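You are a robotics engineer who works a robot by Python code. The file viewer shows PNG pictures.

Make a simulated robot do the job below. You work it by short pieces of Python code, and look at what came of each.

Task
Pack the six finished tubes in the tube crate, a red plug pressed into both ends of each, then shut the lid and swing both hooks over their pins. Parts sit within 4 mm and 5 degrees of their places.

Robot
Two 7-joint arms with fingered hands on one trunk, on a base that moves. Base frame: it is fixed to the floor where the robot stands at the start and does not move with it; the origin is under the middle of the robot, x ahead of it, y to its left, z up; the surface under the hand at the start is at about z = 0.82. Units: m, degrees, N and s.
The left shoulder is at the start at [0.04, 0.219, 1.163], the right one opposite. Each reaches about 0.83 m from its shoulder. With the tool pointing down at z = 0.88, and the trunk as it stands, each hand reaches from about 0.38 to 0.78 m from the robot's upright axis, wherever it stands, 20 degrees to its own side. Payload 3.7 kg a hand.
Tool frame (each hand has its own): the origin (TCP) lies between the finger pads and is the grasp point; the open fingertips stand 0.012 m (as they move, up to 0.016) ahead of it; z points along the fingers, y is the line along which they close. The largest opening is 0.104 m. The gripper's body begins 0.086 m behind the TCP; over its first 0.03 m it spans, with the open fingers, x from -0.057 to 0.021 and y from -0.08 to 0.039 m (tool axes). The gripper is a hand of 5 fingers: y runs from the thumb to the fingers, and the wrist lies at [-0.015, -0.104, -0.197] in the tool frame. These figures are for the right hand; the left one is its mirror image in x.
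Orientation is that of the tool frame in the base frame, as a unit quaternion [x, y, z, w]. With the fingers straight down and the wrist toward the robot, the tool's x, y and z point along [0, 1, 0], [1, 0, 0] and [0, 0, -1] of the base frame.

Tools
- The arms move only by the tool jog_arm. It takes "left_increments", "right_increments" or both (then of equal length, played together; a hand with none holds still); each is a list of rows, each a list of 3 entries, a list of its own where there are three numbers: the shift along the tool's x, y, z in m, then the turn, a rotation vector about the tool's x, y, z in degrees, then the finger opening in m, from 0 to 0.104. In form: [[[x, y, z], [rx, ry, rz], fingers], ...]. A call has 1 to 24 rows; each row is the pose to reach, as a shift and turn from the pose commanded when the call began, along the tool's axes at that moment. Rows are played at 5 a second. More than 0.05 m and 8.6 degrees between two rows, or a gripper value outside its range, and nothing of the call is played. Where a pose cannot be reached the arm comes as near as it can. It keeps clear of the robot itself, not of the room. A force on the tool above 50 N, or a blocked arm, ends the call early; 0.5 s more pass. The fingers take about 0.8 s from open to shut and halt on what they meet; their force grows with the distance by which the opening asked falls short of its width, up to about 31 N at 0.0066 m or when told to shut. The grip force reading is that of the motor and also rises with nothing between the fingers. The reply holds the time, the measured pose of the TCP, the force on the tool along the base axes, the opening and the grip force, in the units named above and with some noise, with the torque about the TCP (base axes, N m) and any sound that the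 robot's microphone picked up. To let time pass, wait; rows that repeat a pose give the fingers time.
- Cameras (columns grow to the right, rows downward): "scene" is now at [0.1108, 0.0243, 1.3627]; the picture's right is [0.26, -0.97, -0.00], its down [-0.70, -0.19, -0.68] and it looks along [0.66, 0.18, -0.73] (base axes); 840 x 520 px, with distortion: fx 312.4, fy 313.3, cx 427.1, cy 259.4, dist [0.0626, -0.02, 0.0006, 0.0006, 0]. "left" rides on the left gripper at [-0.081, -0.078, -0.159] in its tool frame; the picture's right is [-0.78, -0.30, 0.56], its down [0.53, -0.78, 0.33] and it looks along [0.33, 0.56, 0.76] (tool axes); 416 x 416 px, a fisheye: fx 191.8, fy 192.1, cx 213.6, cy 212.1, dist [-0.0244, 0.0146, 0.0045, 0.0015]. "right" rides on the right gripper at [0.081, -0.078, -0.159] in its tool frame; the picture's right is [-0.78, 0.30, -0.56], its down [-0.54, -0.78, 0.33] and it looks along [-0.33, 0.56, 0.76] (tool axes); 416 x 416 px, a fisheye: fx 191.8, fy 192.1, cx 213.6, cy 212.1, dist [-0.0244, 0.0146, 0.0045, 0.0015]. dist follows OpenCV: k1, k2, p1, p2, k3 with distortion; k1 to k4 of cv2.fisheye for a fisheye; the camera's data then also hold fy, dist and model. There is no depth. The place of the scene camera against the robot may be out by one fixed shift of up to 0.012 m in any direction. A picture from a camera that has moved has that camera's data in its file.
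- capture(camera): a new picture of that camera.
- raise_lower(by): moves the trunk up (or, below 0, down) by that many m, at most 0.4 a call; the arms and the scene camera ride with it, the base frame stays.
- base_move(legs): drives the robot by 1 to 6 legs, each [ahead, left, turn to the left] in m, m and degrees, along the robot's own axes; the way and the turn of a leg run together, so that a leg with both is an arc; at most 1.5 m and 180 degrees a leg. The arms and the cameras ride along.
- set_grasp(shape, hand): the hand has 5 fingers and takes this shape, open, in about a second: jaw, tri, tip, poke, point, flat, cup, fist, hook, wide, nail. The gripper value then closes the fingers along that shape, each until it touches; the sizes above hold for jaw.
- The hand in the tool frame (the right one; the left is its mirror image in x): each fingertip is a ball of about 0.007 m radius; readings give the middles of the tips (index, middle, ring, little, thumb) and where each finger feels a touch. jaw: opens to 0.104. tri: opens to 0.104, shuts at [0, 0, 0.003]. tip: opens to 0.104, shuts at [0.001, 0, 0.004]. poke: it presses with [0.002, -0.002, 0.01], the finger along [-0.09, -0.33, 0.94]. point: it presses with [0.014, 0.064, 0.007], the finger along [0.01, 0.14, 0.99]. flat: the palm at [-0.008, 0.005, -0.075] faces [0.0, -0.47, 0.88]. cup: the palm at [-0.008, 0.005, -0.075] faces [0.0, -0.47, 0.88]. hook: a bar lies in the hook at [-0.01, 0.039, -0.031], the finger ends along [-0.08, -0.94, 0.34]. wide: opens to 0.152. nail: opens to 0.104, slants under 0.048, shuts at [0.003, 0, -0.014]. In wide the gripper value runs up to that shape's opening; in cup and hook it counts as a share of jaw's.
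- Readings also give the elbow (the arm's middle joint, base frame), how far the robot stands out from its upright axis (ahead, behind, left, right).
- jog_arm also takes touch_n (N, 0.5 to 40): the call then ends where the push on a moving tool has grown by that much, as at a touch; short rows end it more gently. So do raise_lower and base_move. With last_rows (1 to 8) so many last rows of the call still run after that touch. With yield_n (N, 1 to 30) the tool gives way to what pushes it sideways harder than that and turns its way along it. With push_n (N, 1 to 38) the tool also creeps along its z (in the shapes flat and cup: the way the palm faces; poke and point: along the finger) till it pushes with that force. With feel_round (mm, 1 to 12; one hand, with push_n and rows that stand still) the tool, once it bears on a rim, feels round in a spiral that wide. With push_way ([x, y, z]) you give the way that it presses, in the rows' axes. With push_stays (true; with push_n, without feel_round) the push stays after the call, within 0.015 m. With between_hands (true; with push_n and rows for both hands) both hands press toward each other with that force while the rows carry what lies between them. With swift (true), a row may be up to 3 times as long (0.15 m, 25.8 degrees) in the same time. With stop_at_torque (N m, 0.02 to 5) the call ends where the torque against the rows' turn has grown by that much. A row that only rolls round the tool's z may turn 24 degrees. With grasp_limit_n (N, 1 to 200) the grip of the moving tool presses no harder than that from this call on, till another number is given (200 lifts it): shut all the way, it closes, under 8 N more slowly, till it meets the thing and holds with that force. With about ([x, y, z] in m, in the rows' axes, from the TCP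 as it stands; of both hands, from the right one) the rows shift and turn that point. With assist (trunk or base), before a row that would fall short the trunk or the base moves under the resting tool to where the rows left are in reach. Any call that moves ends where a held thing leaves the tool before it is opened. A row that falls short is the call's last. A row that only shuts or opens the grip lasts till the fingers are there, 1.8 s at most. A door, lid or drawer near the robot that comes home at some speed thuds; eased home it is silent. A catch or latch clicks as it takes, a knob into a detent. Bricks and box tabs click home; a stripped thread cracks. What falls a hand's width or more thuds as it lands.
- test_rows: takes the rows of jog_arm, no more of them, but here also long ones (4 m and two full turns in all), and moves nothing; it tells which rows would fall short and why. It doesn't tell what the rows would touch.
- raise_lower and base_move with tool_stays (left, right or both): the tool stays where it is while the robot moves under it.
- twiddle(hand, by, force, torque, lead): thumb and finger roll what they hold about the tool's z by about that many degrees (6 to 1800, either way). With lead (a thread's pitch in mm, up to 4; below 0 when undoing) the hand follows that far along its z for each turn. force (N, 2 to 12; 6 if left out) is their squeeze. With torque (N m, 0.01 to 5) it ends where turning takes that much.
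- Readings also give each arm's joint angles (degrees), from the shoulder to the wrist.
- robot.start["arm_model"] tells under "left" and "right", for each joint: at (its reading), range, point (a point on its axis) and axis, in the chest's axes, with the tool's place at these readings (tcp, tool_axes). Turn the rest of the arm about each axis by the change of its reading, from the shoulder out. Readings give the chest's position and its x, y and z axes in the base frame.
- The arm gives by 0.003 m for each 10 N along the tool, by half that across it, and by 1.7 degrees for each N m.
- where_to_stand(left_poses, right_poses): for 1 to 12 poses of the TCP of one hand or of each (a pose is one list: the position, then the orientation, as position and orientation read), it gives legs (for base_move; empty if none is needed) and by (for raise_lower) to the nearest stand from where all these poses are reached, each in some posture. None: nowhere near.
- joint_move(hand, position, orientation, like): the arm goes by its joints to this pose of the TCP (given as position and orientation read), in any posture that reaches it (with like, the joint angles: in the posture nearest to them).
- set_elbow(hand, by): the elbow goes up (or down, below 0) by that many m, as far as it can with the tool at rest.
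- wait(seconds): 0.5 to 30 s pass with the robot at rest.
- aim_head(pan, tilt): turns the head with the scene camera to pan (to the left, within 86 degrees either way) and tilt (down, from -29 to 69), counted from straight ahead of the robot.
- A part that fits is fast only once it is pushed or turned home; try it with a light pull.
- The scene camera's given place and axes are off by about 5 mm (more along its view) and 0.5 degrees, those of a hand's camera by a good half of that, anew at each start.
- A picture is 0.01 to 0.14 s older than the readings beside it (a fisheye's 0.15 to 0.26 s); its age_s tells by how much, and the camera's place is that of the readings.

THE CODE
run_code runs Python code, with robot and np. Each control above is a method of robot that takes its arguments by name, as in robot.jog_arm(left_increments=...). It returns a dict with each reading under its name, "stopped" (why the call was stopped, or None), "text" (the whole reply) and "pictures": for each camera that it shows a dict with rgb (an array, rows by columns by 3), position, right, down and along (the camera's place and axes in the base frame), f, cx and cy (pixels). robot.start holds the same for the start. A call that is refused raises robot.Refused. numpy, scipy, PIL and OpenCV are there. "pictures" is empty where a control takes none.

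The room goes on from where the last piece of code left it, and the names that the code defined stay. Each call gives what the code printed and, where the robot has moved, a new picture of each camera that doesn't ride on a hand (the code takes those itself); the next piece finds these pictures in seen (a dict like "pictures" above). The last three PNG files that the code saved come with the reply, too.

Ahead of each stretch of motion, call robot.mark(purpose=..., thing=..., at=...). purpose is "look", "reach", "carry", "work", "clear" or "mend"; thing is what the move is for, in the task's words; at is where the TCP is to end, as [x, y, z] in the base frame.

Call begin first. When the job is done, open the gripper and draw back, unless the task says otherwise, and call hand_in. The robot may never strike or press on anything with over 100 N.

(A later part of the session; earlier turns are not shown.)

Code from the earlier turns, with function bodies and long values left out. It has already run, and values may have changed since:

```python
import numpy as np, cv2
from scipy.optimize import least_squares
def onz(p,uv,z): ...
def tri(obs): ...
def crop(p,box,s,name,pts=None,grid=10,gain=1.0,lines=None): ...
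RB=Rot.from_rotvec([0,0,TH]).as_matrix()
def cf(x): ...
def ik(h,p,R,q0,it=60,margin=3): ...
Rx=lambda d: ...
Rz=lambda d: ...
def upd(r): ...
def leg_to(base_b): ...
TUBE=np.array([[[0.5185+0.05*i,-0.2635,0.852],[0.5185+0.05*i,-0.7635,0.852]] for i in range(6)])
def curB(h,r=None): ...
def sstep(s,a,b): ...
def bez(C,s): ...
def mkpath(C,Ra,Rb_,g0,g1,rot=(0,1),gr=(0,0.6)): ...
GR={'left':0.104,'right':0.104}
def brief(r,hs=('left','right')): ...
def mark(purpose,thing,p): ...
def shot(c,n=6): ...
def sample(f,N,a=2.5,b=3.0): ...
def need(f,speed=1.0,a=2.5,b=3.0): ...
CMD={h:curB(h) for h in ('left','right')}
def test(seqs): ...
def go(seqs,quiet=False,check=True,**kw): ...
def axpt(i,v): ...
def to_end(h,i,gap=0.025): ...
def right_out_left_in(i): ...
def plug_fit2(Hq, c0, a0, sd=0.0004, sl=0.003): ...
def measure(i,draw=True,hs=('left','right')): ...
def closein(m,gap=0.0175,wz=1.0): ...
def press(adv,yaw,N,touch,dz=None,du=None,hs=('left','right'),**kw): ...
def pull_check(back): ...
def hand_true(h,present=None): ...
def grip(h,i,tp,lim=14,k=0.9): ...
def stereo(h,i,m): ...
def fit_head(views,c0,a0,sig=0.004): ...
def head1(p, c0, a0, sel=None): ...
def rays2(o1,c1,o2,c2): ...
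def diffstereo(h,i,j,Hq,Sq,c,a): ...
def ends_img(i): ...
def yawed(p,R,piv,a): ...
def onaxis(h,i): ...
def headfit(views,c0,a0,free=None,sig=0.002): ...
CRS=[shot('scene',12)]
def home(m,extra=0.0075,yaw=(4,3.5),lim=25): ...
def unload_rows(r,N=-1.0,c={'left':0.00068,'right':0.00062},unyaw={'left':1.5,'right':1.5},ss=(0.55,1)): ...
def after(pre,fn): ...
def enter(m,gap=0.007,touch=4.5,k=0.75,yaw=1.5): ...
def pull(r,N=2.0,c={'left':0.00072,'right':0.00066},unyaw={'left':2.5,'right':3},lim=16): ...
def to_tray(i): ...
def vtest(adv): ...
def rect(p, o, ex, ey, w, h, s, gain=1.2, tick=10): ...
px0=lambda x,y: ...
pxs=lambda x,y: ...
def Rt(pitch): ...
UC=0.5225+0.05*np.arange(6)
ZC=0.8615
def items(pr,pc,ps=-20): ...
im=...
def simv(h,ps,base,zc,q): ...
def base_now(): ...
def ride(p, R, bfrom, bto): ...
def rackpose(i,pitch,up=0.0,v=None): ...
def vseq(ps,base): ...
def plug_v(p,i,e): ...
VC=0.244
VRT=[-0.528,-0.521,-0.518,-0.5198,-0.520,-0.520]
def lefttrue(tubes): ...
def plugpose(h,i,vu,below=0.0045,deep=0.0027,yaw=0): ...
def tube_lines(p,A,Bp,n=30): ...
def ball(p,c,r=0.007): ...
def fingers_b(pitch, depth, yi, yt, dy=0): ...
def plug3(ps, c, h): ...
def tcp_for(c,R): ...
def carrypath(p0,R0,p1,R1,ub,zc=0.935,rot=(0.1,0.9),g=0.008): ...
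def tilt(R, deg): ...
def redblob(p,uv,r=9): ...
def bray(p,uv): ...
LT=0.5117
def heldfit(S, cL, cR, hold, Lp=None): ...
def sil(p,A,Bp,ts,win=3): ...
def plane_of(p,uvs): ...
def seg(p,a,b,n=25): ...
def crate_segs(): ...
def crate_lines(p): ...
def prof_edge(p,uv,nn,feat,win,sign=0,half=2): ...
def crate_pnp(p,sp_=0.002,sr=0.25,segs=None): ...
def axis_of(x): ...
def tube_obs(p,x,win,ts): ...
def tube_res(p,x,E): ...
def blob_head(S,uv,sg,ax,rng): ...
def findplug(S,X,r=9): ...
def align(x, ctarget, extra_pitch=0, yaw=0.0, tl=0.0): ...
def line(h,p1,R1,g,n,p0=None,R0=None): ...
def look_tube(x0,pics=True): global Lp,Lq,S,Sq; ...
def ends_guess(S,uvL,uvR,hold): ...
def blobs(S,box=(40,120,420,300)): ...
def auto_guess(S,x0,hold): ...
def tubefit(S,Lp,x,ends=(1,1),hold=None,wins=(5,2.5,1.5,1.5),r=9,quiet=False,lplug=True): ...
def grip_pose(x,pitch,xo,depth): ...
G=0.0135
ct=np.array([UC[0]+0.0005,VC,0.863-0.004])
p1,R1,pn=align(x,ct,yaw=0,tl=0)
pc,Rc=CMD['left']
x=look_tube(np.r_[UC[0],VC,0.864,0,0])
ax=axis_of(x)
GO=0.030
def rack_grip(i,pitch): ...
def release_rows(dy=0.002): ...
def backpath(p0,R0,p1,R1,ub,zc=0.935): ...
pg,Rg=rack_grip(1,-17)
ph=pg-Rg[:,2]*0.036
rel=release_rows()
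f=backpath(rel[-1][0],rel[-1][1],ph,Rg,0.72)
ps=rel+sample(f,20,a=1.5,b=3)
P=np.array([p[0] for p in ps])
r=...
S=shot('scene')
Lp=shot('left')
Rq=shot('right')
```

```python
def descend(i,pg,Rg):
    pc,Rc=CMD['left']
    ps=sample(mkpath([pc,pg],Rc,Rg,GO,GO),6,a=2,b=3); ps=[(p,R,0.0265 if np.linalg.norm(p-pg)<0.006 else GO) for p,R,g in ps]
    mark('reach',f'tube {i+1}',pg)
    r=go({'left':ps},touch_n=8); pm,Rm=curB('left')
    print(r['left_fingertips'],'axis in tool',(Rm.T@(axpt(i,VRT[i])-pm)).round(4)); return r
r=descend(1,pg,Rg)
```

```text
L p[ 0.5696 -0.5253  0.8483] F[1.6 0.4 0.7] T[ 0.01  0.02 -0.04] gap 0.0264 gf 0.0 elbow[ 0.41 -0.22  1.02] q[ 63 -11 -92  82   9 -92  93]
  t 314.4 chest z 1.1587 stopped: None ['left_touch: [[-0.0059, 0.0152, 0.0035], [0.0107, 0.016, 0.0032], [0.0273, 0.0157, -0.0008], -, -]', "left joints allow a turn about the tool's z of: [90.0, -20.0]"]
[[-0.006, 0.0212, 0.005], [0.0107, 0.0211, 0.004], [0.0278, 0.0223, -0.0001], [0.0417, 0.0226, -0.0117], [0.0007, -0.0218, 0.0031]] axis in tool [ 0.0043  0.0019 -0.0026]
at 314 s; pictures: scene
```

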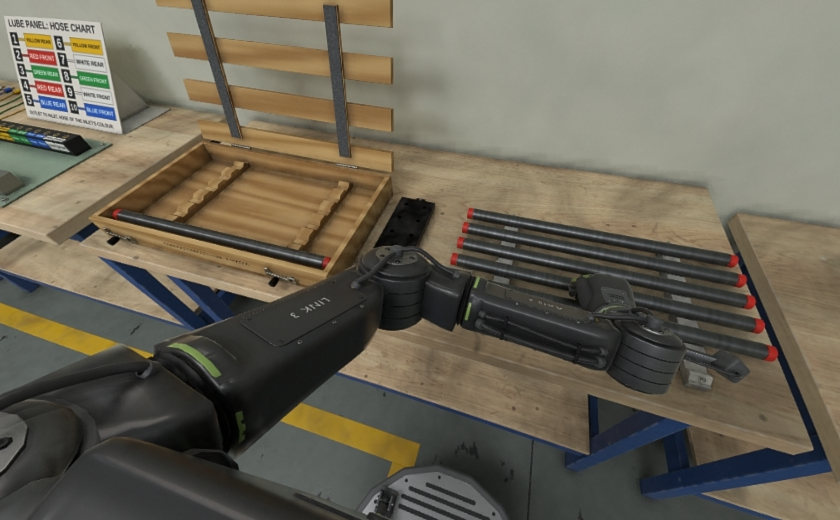

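```python
def sink_close(i,want=(0.006,0.0005,-0.0085)):
    pm,Rm=curB('left'); pc,Rc=CMD['left']; a=Rm.T@(axpt(i,VRT[i])-pm); d=Rm@(a-np.array(want)); print('shift',d.round(4))
    p1=pc+d; g=GR['left']; mark('reach',f'tube {i+1}',pm+d)
    ps=[(pc+d*0.6,Rc,g),(p1,Rc,g)] if np.linalg.norm(d)>0.0015 else []
    if not ps: p1=pc
    r=go({'left':ps+[(p1,Rc,G)]},grasp_limit_n=7); pm,Rm=curB('left')
    print(r['left_fingertips'],'axis in tool',(Rm.T@(axpt(i,VRT[i])-pm)).round(4),'cmd-meas',(CMD['left'][0]-pm).round(4)); return r
r=sink_close(1)
```

```text
shift [ 0.0031 -0.0017 -0.0053]
  L p[ 0.5722 -0.5285  0.8407] F[ 2.6  0.  -0.2] T[ 0.04  0.   -0.09] gap 0.022 gf 6.3 elbow[ 0.41 -0.21  1.01] q[ 63 -11 -92  80   9 -91  93]
  t 316.0 chest z 1.1604 stopped: None ['left_touch: [[-0.0055, 0.0129, 0.0001], [0.0117, 0.0138, 0.0], -, [0.0426, 0.0143, -0.011], [0.0, -0.0117, -0.0007]]', "left joints allow a turn about the tool's z of: [80.0, -20.0]"]
[[-0.005, 0.017, 0.0043], [0.0107, 0.0176, 0.0031], [0.0281, 0.02, -0.0003], [0.0432, 0.0195, -0.0118], [-0.0001, -0.016, 0.0029]] axis in tool [ 0.0075  0.0016 -0.0106] cmd-meas [ 0.0024 -0.0002 -0.0033]
at 316 s; pictures: scene
```

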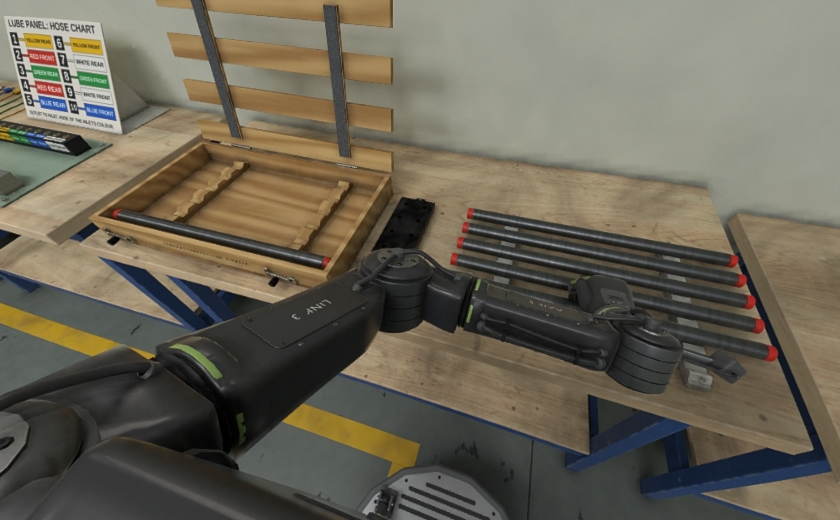

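```python
pc,Rc=CMD['left']; up=np.array([-0.002,0,1.0])
mark('carry','tube 2',pc+up*0.045)
r=go({'left':[(pc+up*z,Rc,G) for z in (0.001,0.004,0.010,0.020,0.032,0.042,0.047)]},grasp_limit_n=24)
print(r['left_fingertips'])
S=shot('scene'); Lp=shot('left'); Rq=shot('right'); pm,Rm=curB('left')
def inhand(Lp,pm,Rm,xo=0.007,a=(0.002,-0.010)):
    # tube line in the hand from the left camera alone (silhouette + width), weak priors
    c=pm+Rm@[xo,a[0],a[1]]; ax=Rm[:,0]; x=np.r_[c,ax[0]/ax[1],ax[2]/ax[1]]; x0=x.copy(); o=RB.T@Lp['position']; H=None
    for it,win in enumerate((10,5,2.5,1.5,1.5)):
        E=tube_obs(Lp,x,win,np.r_[np.linspace(-0.245,-0.02,40),np.linspace(0.05,0.16,8)])
        def res(x):
            r=tube_res(Lp,x,E)/0.6; r=np.sign(r)*np.sqrt(np.log1p(r*r))*0.5
            return np.r_[r,(x[:3]-x0[:3])/[0.003,0.001,0.003],(x[3:]-x0[3:])/0.03]
        x=least_squares(res,x,x_scale=0.001).x
    print('n',len(E),'in tool',(Rm.T@(x[:3]-pm)).round(4),(Rm.T@axis_of(x)).round(3)); return x
x=inhand(Lp,pm,Rm); ax=axis_of(x)
crop(Lp,(130,60,416,330),4,'l.png',gain=1.4,lines=tube_lines(Lp,x[:3]+ax*LT/2,x[:3]-ax*LT/2))
print(x,plug3([Rq,S],x[:3]-ax*LT/2,'right'))
crop(S,(400,190,840,450),4,'s.png',gain=1.3,grid=20,lines=tube_lines(S,x[:3]+ax*LT/2,x[:3]-ax*LT/2))
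```

```text
L p[ 0.5714 -0.5279  0.8878] F[ -0.4   0.1 -19.6] T[-0.   -0.02 -0.05] gap 0.0162 gf 13.1 elbow[ 0.42 -0.22  1.04] q[ 66 -11 -88  85  11 -96  89]
  t 317.9 chest z 1.1586 stopped: None ['left_touch: [[-0.0053, 0.0121, 0.0006], [0.0104, 0.0115, 0.0028], [0.0275, 0.0116, 0.0005], -, [-0.0015, -0.0139, 0.0019]]', "left joints allow a turn about the tool's z of: [150.0, -20.0]"]
[[-0.0068, 0.0151, 0.0039], [0.0113, 0.0159, 0.0039], [0.0271, 0.0173, -0.0011], [0.0424, 0.0145, -0.0114], [-0.001, -0.0178, 0.0036]]
n 0 in tool [ 0.007  0.002 -0.01 ] [ 1. -0.  0.]
[ 0.5704 -0.5208  0.8979 -0.0008 -0.0043] (array([ 0.5706, -0.7767,  0.899 ]), np.float64(4.509747244882934e-16))
at 318 s; pictures: scene, l.png, s.png
```

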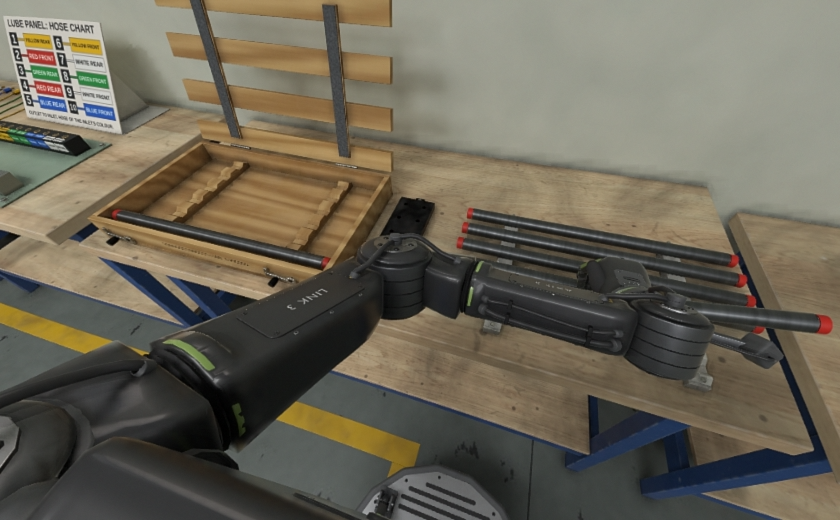

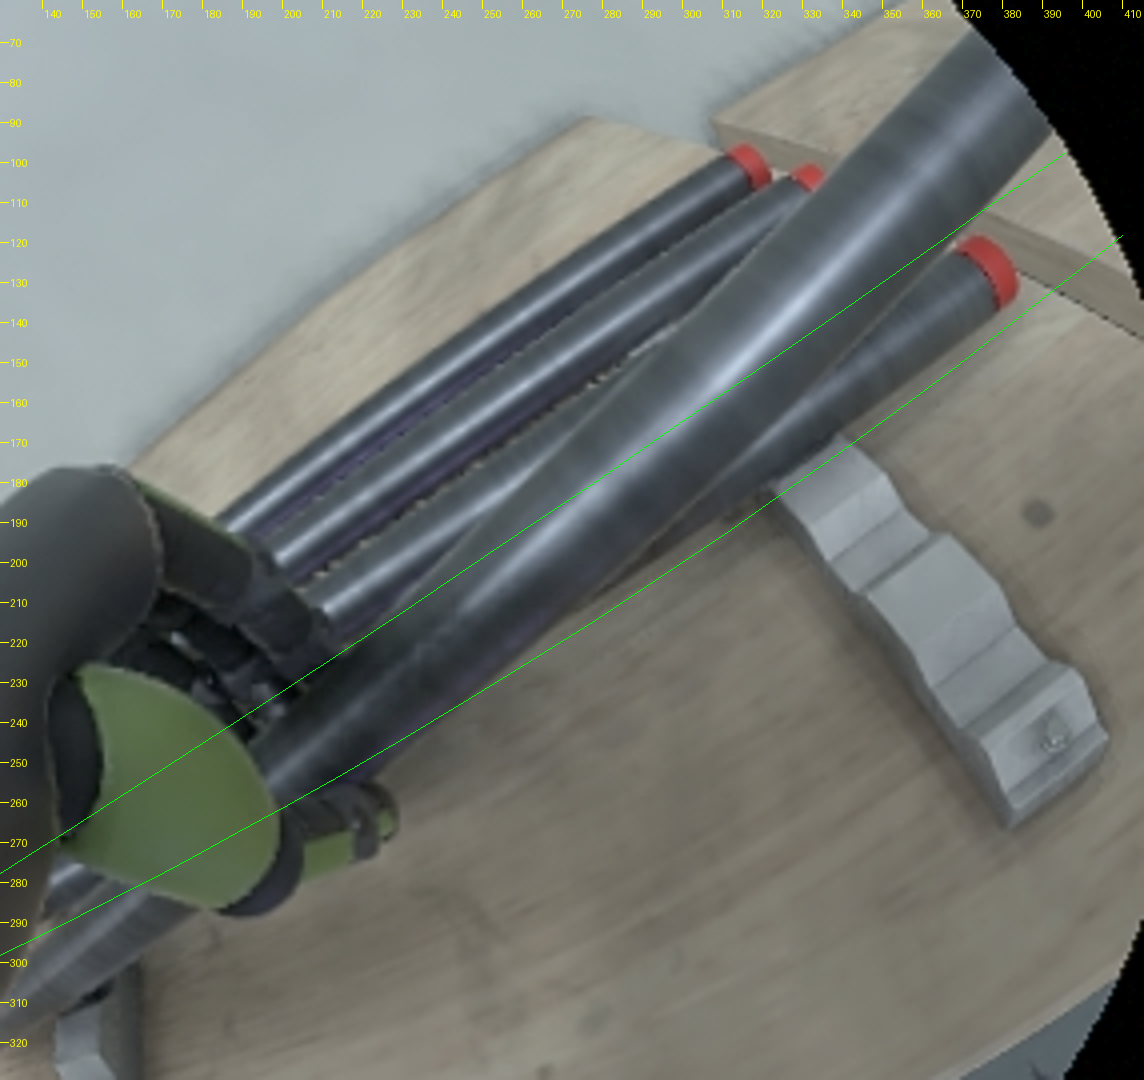

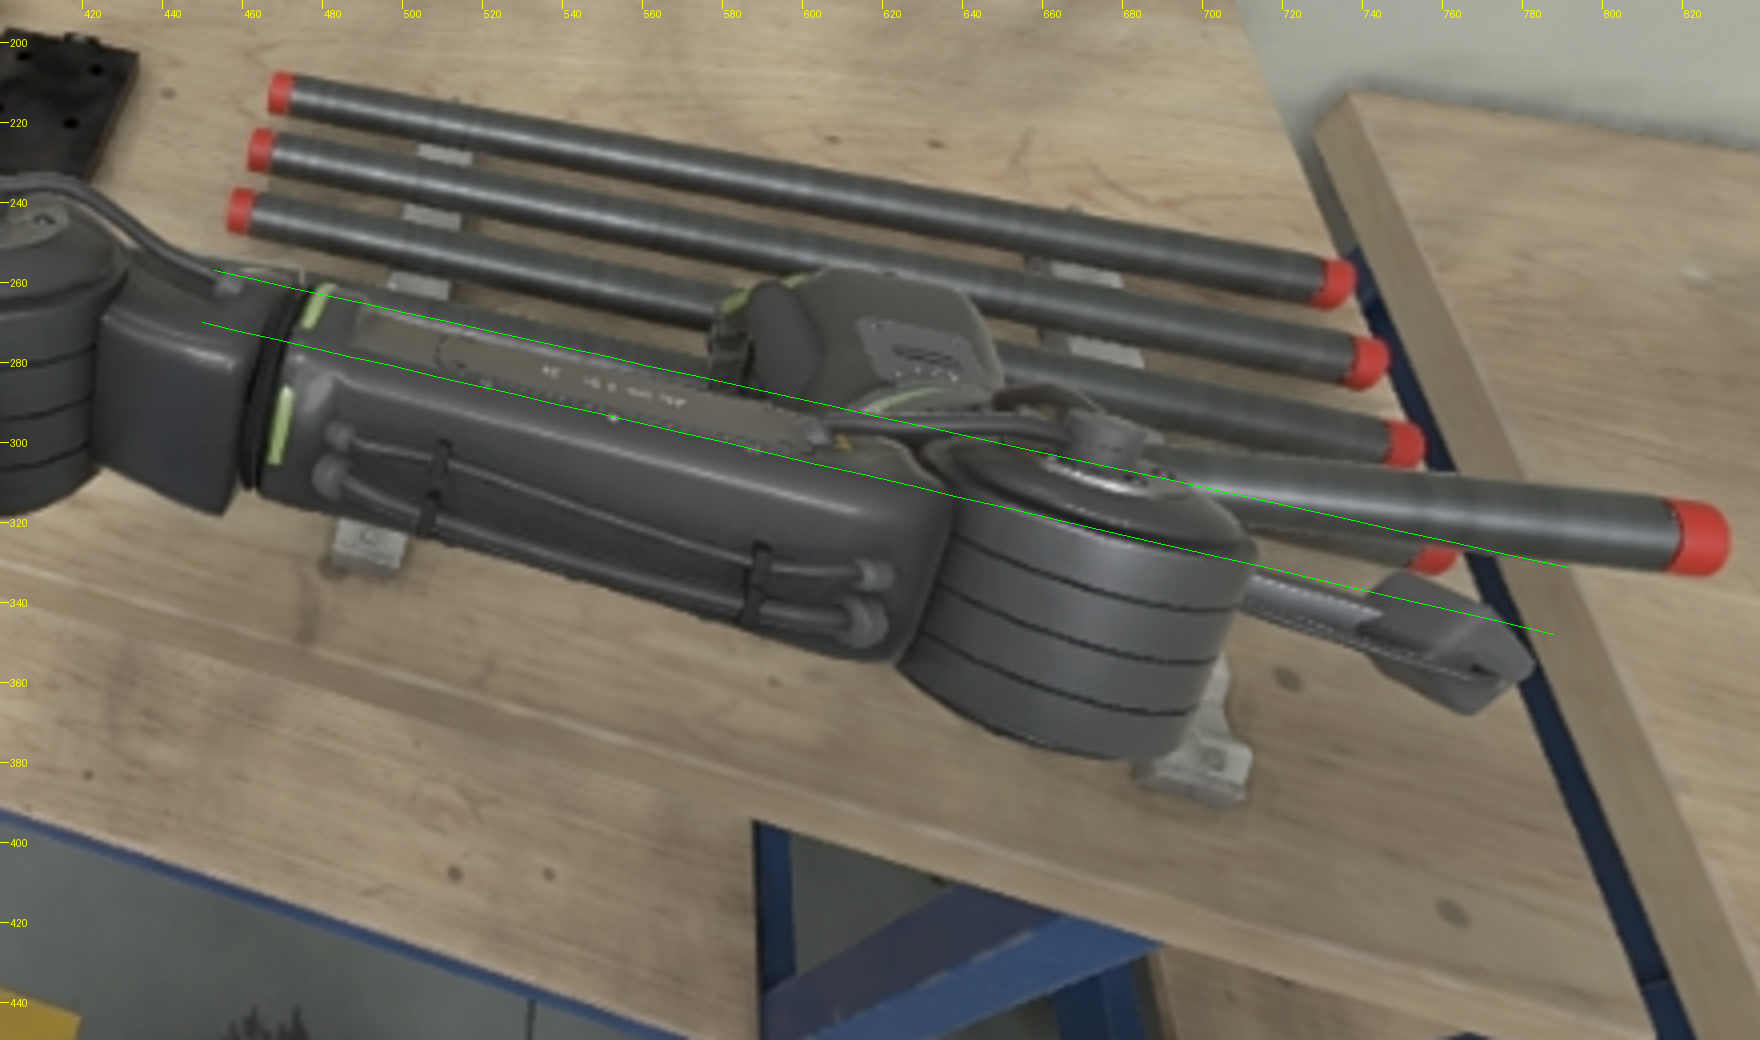

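```python
print(blobs(S,(700,250,840,400)), blobs(Rq,(100,150,260,330)))
crop(Rq,(0,140,220,330),6,'r.png',gain=1.4)
```

```text
[[734.1972 260.1972  71.    ]
 [742.2933 279.8667  75.    ]
 [751.1154 300.9744  78.    ]
 [824.8592 324.5146 206.    ]
 [759.0244 329.3171  41.    ]] [[200.4444 169.9556  45.    ]
 [191.6182 186.7091  55.    ]
 [181.4038 205.3269  52.    ]
 [121.3793 219.181  116.    ]
 [168.9714 227.7571  70.    ]]
at 318 s; pictures: r.png
```

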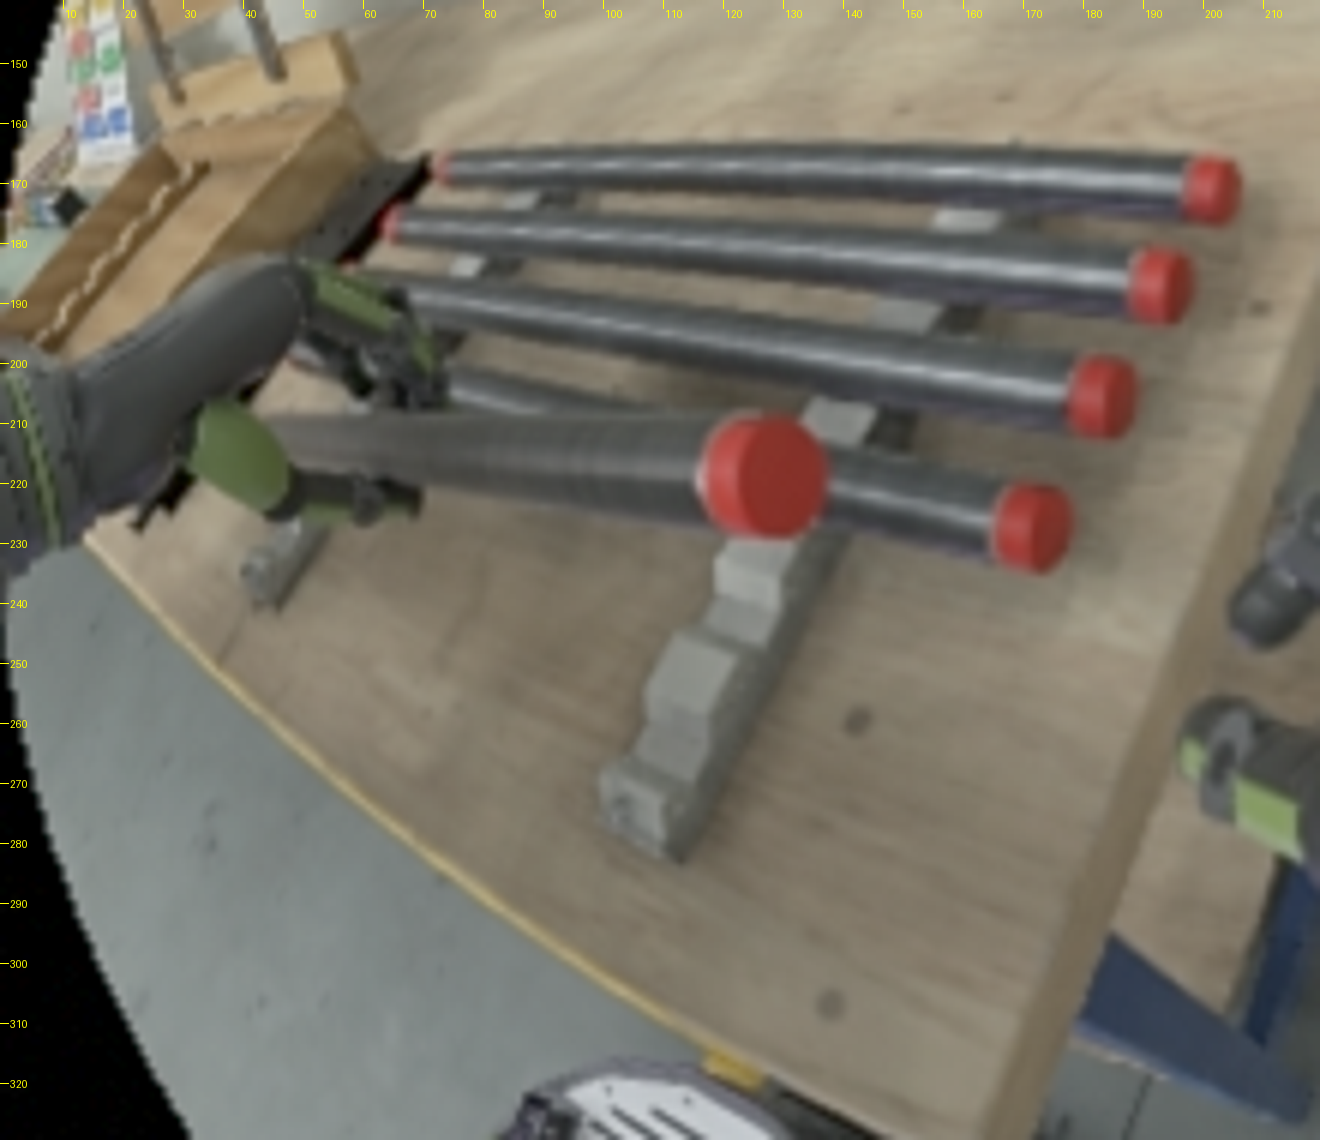

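```python
X,e=tri([(S,redblob(S,(824,324),12)[0]),(Rq,redblob(Rq,(127,219),14)[0])]); X=X@RB; print(X,e)
c=pm+Rm@[0.007,0,-0.005]; ax=(c-X)/np.linalg.norm(c-X); print(c,ax,np.degrees(np.arcsin(ax)))
print([ (c+ax*(v-c[1])/ax[1]).round(4) for v in (-0.376,-0.345,-0.26)], np.linalg.norm(c-X))
xx=np.r_[X+ax*0.261,ax[0]/ax[1],ax[2]/ax[1]]
crop(Lp,(100,30,416,350),4,'l.png',gain=1.4,lines=tube_lines(Lp,xx[:3]+ax*LT/2,xx[:3]-ax*LT/2))
```

```text
[ 0.5639 -0.7764  0.952 ] [array([0. , 1.5]), array([ 0. , -1.6])]
[ 0.5699 -0.5208  0.8926] [ 0.0229  0.9737 -0.2267] [  1.3104  76.8303 -13.102 ]
[array([ 0.5733, -0.376 ,  0.8588]), array([ 0.5741, -0.345 ,  0.8516]), array([ 0.576 , -0.26  ,  0.8318])] 0.26241262150479183
at 318 s; pictures: l.png
```

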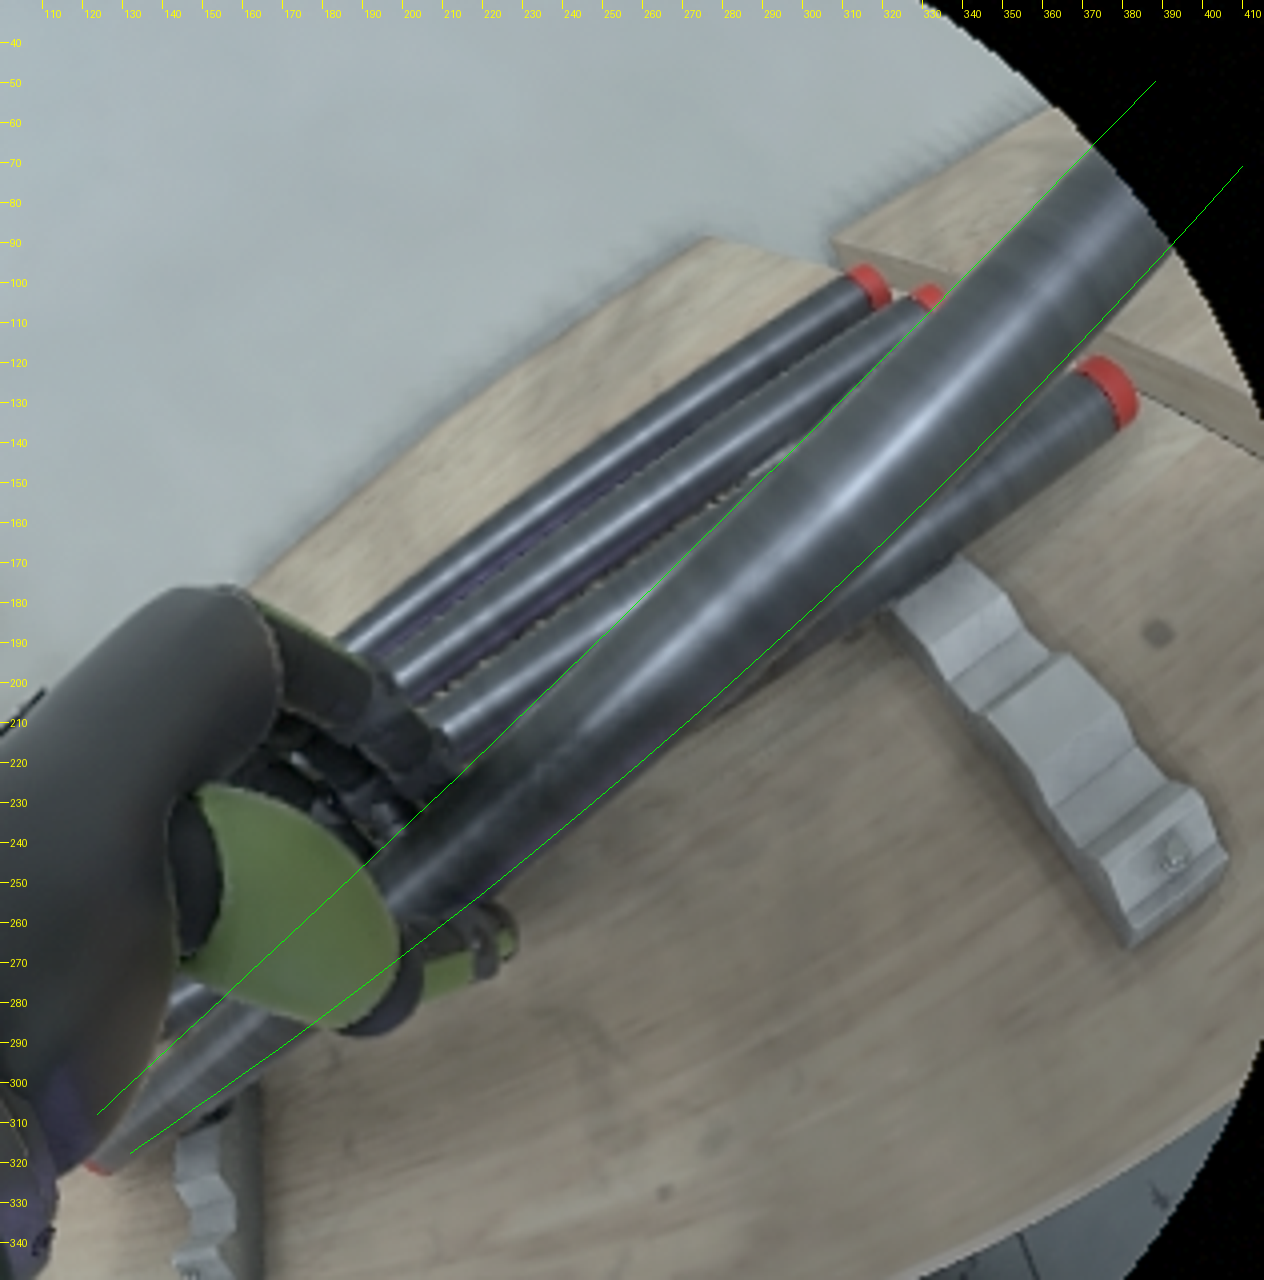

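```python
pc,Rc=CMD['left']; pm,Rm=curB('left'); print(pc-pm)
p1=pc+[0.001,0,-0.047]
mark('mend','tube 2: set it back for a two-handed grip',p1)
zs=np.array([0.003,0.010,0.018,0.026,0.032,0.037,0.0405,0.043,0.045,0.047])
r=go({'left':[(pc+(p1-pc)*z/0.047,Rc,G) for z in zs]},touch_n=14)
print(r['left_fingertips'])
S=shot('scene'); Lp=shot('left'); Rq=shot('right')
crop(Lp,(130,60,416,330),4,'l.png',gain=1.4,lines=tube_lines(Lp,TUBE[1,0],TUBE[1,1])+tube_lines(Lp,TUBE[2,0],TUBE[2,1]))
crop(Rq,(0,140,220,330),6,'r.png',gain=1.4,lines=tube_lines(Rq,TUBE[1,0],TUBE[1,1]))
print([plug_v(Rq,i,1) for i in range(1,6)])
```

```text
[ 0.0031 -0.0009 -0.0034]
  L p[ 0.5706 -0.5284  0.8906] F[ 0.9 -0.3 -0.3] T[-0.   -0.01  0.01] gap 0.0113 gf 19.0 elbow[ 0.41 -0.22  1.04] q[ 66 -11 -87  84  11 -96  89]
  t 318.9 chest z 1.1589 stopped: stopped in row 3 (left hand): the force on the tool changed by as much as was asked; the commanded pose now lies on the row's line, as far along as the tool got ["left joints allow a turn about the tool's z of: [150.0, -20.0]", 'heard: thud', "stopped in row 3 (left hand): the force on the tool changed by as much as was asked; the commanded pose now lies on the row's line, as far along as the tool got"]
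[[-0.0047, 0.0095, 0.0013], [0.0112, 0.0079, 0.0014], [0.0267, 0.0116, -0.0006], [0.0424, 0.0145, -0.0114], [-0.0014, 0.0013, -0.0026]]
[(np.float64(-0.7787), np.float64(1.7), 98), (np.float64(-0.7737), np.float64(1.9), 89), (np.float64(-0.7752), np.float64(1.5), 86), (np.float64(-0.775), np.float64(2.6), 78), (np.float64(-0.7747), np.float64(1.2), 65)]
at 319 s; pictures: scene, l.png, r.png
```

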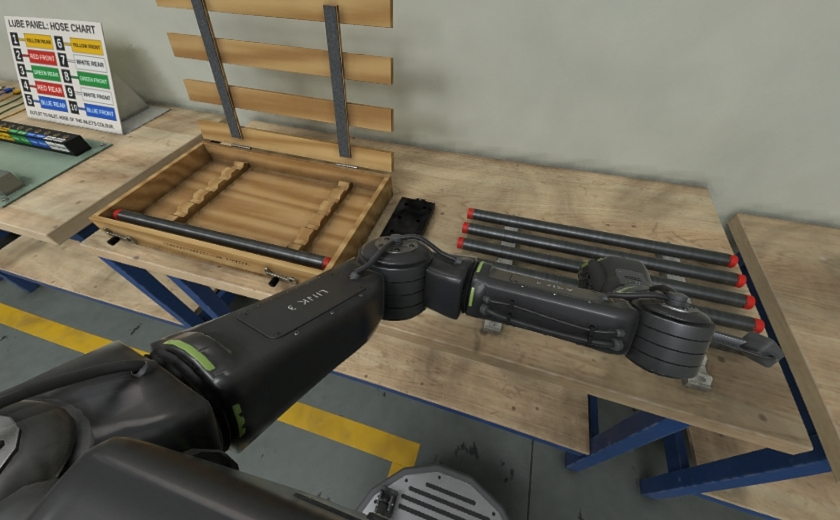

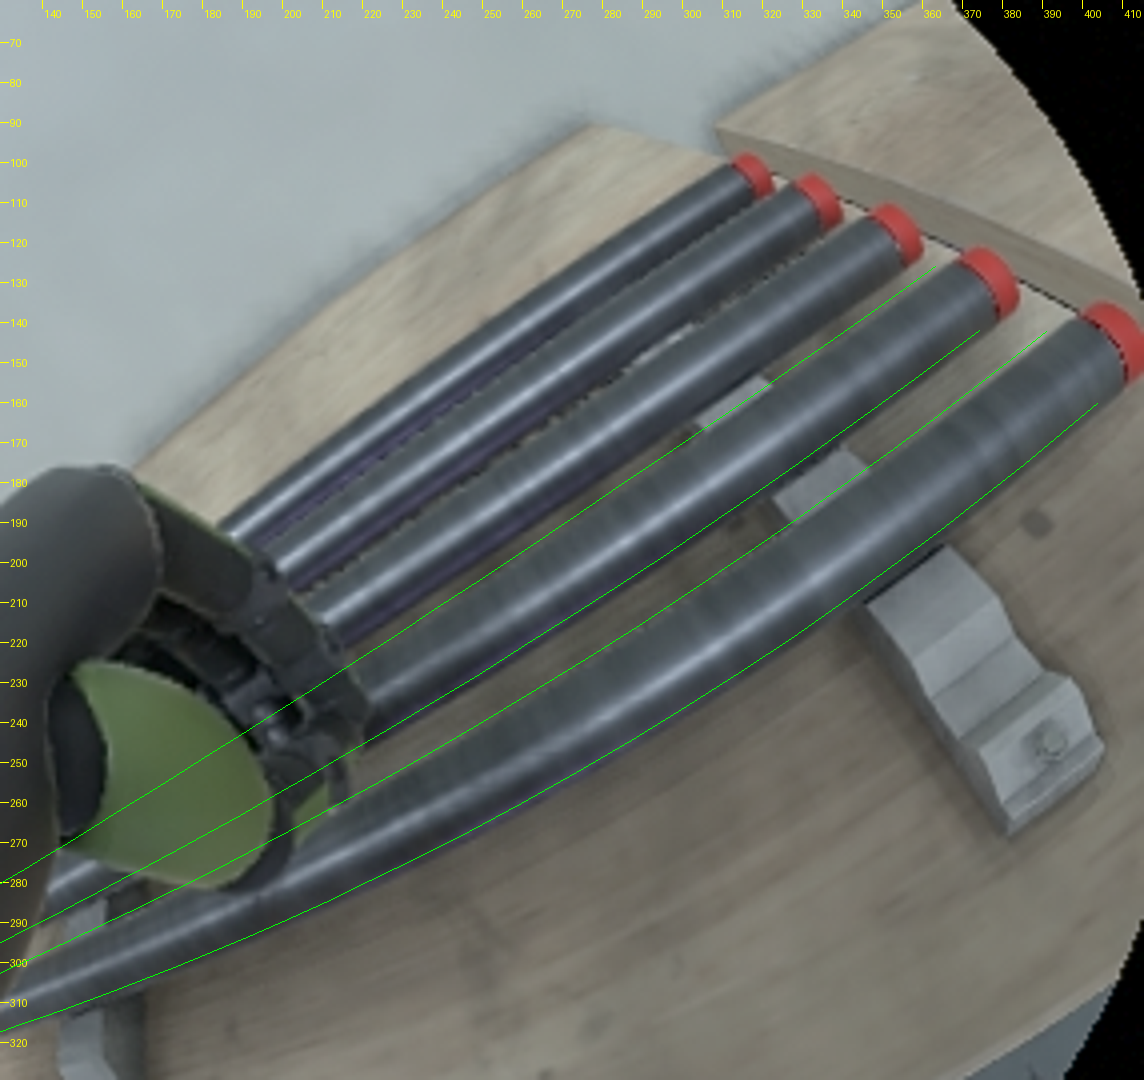

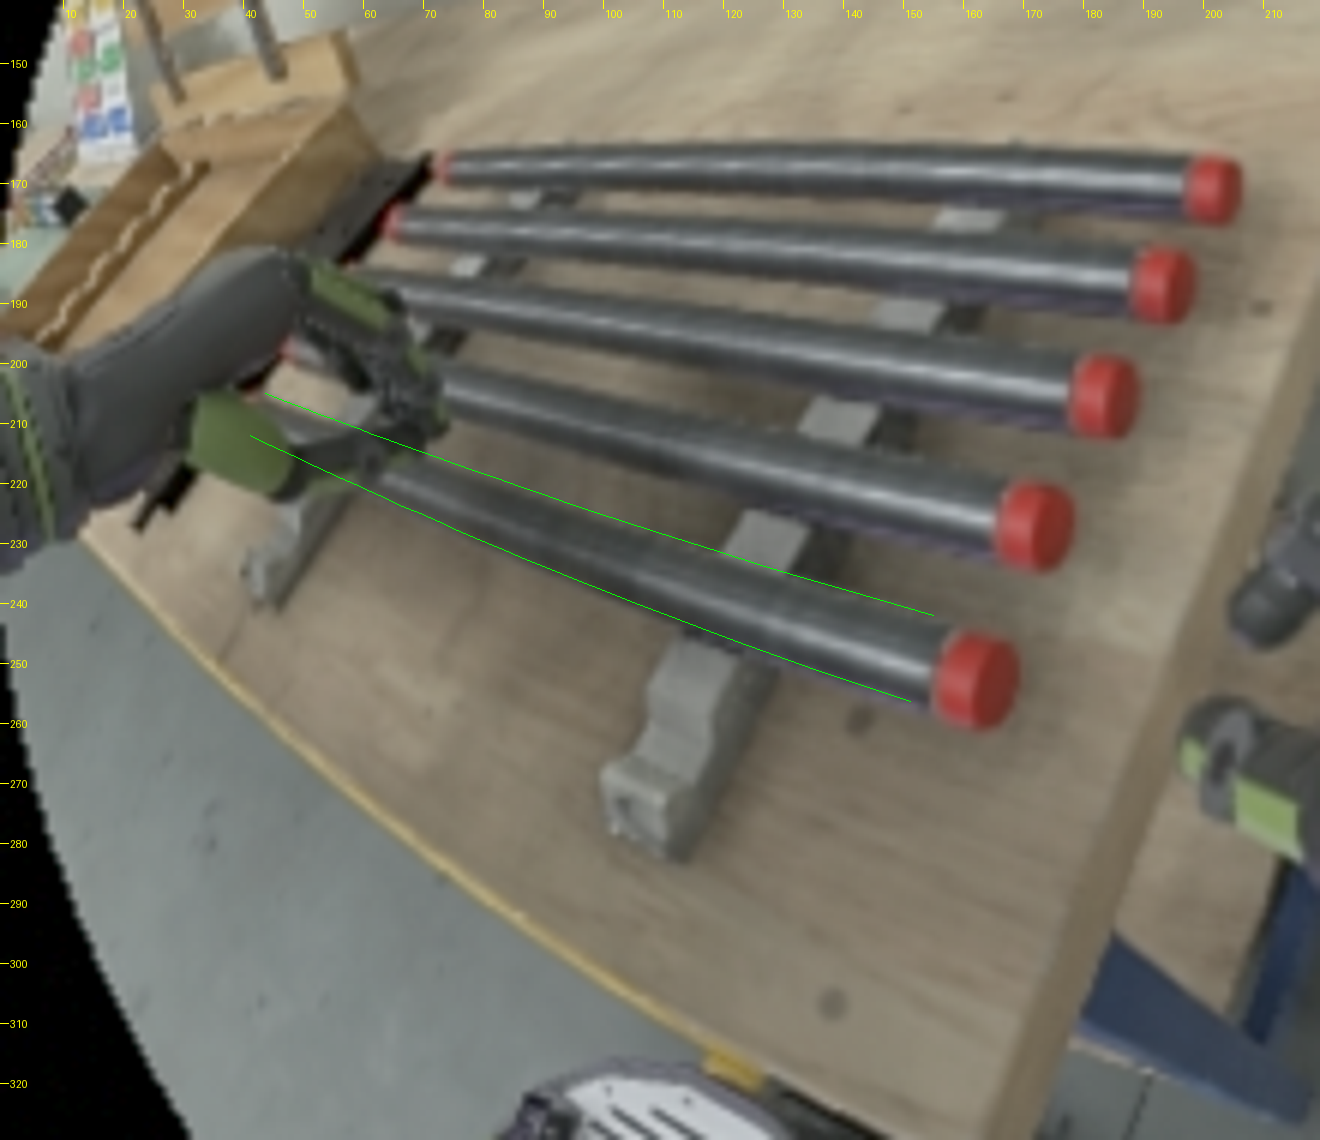

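```python
HS=0.205
def qok(h,p,R,base,zc):
    Rb=Rz(base[2]); pc=Rb.T@(np.array(p)-[base[0],base[1],zc])
    q0=[63,-11,-92,82,9,-92,93] if (pc[1]<0)==(h=='left') else [60,77,-66,65,94,-67,-15]
    q,e,ea,P=ik(h,pc,Rb.T@R,q0,it=50,margin=4)
    return e<5e-4 and ea<0.3,q,P
for ub in (0.12,0.145,0.175):
  for zc in (1.16,1.09):
    print('ub',ub,'zc',zc)
    for i in (1,3,5):
        s=''
        for pitch in (0,-8,-16,-24,-32,-40):
            R=Rt(pitch); a=qok('left',[UC[i],VC+HS,0.85],R,(ub,-0.138,0),zc); b=qok('right',[UC[i],VC-HS,0.85],R,(ub,-0.138,0),zc)
            s+=f" {pitch}:{'F%d'%a[1][3] if a[0] else '--'}/{'N%d,%d'%(b[1][3],b[1][5]) if b[0] else '--'}"
        print('  ',i,s)
```

```text
ub 0.12 zc 1.16
   1  0:F75/N76,-91 -8:F79/N80,-92 -16:F82/N82,-94 -24:--/N83,-95 -32:--/N82,-97 -40:--/N81,-98
   3  0:F48/N48,-74 -8:F55/N56,-75 -16:F60/N61,-76 -24:F63/N63,-78 -32:F64/N64,-79 -40:F62/N63,-80
   5  0:--/-- -8:--/-- -16:--/-- -24:F19/-- -32:F25/-- -40:F25/--
ub 0.12 zc 1.09
   1  0:F79/N79,-97 -8:F83/N84,-99 -16:F87/N87,-100 -24:F89/N89,-102 -32:F89/N90,-103 -40:--/N89,-104
   3  0:F53/N53,-81 -8:F61/N61,-82 -16:F66/N67,-83 -24:F70/N70,-84 -32:F72/N72,-85 -40:F72/N72,-86
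   5  0:--/-- -8:--/-- -16:F25/-- -24:F36/-- -32:F41/-- -40:F43/--
ub 0.145 zc 1.16
   1  0:F80/N81,-95 -8:F83/N84,-96 -16:F85/N86,-98 -24:--/N87,-100 -32:--/N86,-101 -40:--/N84,-99
   3  0:F56/N57,-79 -8:F63/N63,-80 -16:F67/N67,-81 -24:F69/N69,-82 -32:F69/N70,-84 -40:F68/N68,-85
   5  0:--/-- -8:F7/-- -16:F30/-- -24:F37/-- -32:F40/-- -40:F39/--
ub 0.145 zc 1.09
   1  0:F84/N84,-101 -8:F88/N88,-102 -16:F90/N91,-104 -24:F92/N93,-106 -32:F92/N93,-107 -40:F92/N92,-108
   3  0:F61/N61,-86 -8:F67/N68,-87 -16:F72/N73,-87 -24:F75/N76,-89 -32:F77/N77,-90 -40:F77/N77,-91
   5  0:--/-- -8:F28/-- -16:F41/-- -24:F47/N48,-68 -32:F51/N52,-69 -40:F52/N53,-70
ub 0.175 zc 1.16
   1  0:F85/N86,-99 -8:F88/N89,-101 -16:F90/N90,-103 -24:F90/N90,-104 -32:--/N89,-105 -40:F86/N87,-99
   3  0:F65/N65,-84 -8:F70/N70,-85 -16:F73/N74,-86 -24:F75/N75,-88 -32:F75/N75,-89 -40:F73/N74,-90
   5  0:F22/-- -8:F37/-- -16:F45/N46,-66 -24:F50/N50,-68 -32:F51/N52,-69 -40:F50/N51,-71
ub 0.175 zc 1.09
   1  0:F89/N89,-105 -8:F92/N93,-107 -16:F95/N95,-109 -24:F96/N96,-111 -32:F96/N96,-110 -40:F95/N95,-104
   3  0:F69/N69,-91 -8:F74/N75,-91 -16:F79/N79,-93 -24:F81/N82,-94 -32:--/N83,-95 -40:--/N83,-96
   5  0:F32/-- -8:F45/N46,-70 -16:F53/N53,-74 -24:F58/N58,-75 -32:F61/N61,-76 -40:F61/N62,-77
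at 319 s; pictures: none, as the robot has not moved
```

```python
SG={'left':1,'right':-1}
def two(c,pitch,a=(0.0,-0.0085),yaw=0.0,tl=0.0):
    Q=Rz(yaw)@Rx(tl); R=Q@Rt(pitch)
    return {h:(np.array(c)+Q@np.array([0,SG[h]*HS,0])-R@np.array([0,a[0],a[1]]),R) for h in SG}
SC=(0.175,-0.138,0.0); bn=base_now(); print(bn)
PLAN=[(1,5,-16,-22),(2,4,-17,-18),(3,3,-17,-17),(4,2,-18,-14),(5,1,-20,-5)]
def tubepath(i,j,pa,pb,zc=0.925):
    c0=axpt(i,VRT[i]); c1=np.array([UC[j],VC,ZC])
    C=[c0,c0+[0,0,0.09],[c0[0],c0[1]+0.03,zc+0.01],[(c0[0]+c1[0])/2,-0.14,zc],[c1[0],c1[1]-0.03,zc+0.01],c1+[0,0,0.09],c1]
    return lambda s:(bez(C,s),pa+(pb-pa)*sstep(s,0.15,0.85))
for i,j,pa,pb in PLAN:
    f=tubepath(i,j,pa,pb); seqs={h:[] for h in SG}
    for s in [0.15]+list(np.linspace(0,1,12)):
        c,pt=f(s); T=two(c,pt)
        for h in SG: seqs[h].append((*ride(*T[h],SC,bn),0.03))
    try: print(i,j,test(seqs)[:700])
    except Exception as e: print(i,j,e)
```

```text
(np.float64(0.09291100239714349), np.float64(-0.3552808968035827), np.float64(0.0))
1 5 every row is in reach
2 4 every row is in reach
3 3 every row is in reach
4 2 every row is in reach
5 1 every row is in reach
at 319 s; pictures: scene
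```

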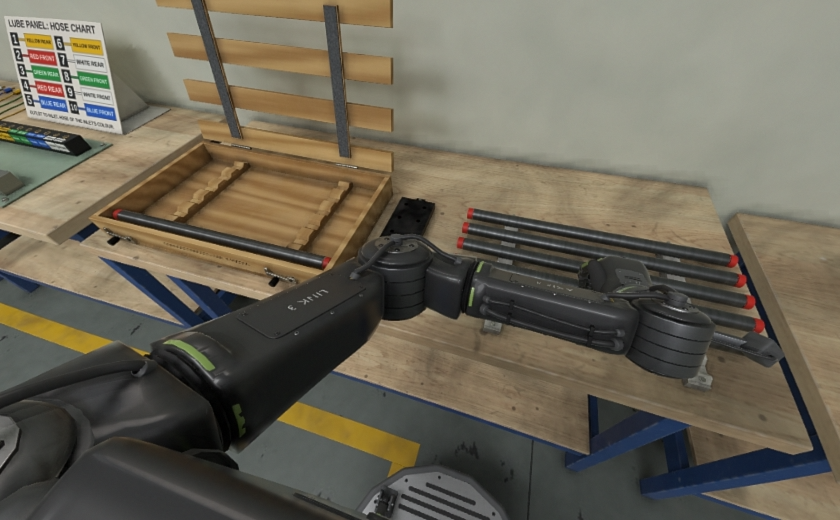

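```python
S=shot('scene')
print([ (onz(S,uv,0.0)@RB).round(3) for uv in [(222,350),(268,366),(160,300)]])
print('CRS' in globals(), base_now(), leg_to(SC))
im=rect(CRS,(0.2,0.7,0.0),(0,-1,0),(1,0,0),1400,700,1.0,tick=100); im.save('a.png')
crop(CRS,(0,200,600,520),3,'s.png',grid=50,gain=1.3)
```

```text
[array([0.513, 0.751, 0.   ]), array([0.507, 0.508, 0.   ]), array([0.648, 1.233, 0.   ])]
True (np.float64(0.09291100239714349), np.float64(-0.3552808968035827), np.float64(0.0)) [0.08208899760285648, 0.21728089680358267, 0.0]
Traceback (most recent call last):
  File "code206", line 4, in <module>
    im=rect(CRS,(0.2,0.7,0.0),(0,-1,0),(1,0,0),1400,700,1.0,tick=100); im.save('a.png')
  File "code149", line 6, in rect
    uv=proj(p,B(P.reshape(-1,3))).reshape(len(ys),len(xs),2).astype(np.float32)
       ~~~~^^^^^^^^^^^^^^^^^^^^^^
  File "code2", line 18, in proj
    X=np.atleast_2d(np.array(X,float)); Y=(X-p['position'])@camR(p)
                                             ~^^^^^^^^^^^^
TypeError: list indices must be integers or slices, not str
at 319 s; pictures: none, as the robot has not moved
```

```python
pl=curB('left')[0]; leg=leg_to(SC)
mark('reach','tube 2',pl+[leg[0],leg[1],0])
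r=upd(robot.base_move(legs=[leg])); brief(r)
r=upd(robot.set_grasp(shape='jaw',hand='right')); brief(r,['right'])
for h in SG: CMD[h]=curB(h)
GR['right']=0.104
print(base_now())
S=shot('scene'); Lp=shot('left'); Rq=shot('right')
crop(S,(0,0,840,520),2,'s.png',grid=50,gain=1.2,lines=crate_lines(S)+sum([tube_lines(S,TUBE[i,0],TUBE[i,1]) for i in range(1,6)],[]))
crop(Lp,(0,0,416,416),3,'l.png',grid=50,gain=1.3,lines=sum([tube_lines(Lp,TUBE[i,0],TUBE[i,1]) for i in range(1,6)],[]))
crop(Rq,(0,0,416,416),3,'r.png',grid=50,gain=1.3,lines=sum([tube_lines(Rq,TUBE[i,0],TUBE[i,1]) for i in range(1,6)],[]))
```

```text
L p[ 0.6511 -0.3127  0.8901] F[ 0.6 -0.1 -0.1] T[ 0.04  0.01 -0.02] gap 0.0143 gf 0.1 elbow[ 0.5  -0.    1.04] q[ 66 -11 -87  84  11 -96  89]
  R p[ 0.6329 -0.6687  0.9377] F[-0.7 -0.3  0.3] T[-0.   -0.02  0.02] gap 0.0106 gf 0.1 elbow[ 0.28 -0.66  1.11] q[ 48  78 -53  54 143 -69 -27]
  t 321.3 chest z 1.1583 stopped: None []
  R p[ 0.6328 -0.6687  0.9376] F[ 0.6 -0.7  0.1] T[ 0.03 -0.02  0.  ] gap 0.0976 gf 0.1 elbow[ 0.28 -0.66  1.11] q[ 48  78 -53  54 143 -69 -27]
  t 322.2 chest z 1.1583 stopped: None []
(np.float64(0.1703859534405359), np.float64(-0.13755372357795168), np.float64(-0.6999999999999993))
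at 322 s; pictures: scene, s.png, l.png, r.png
```

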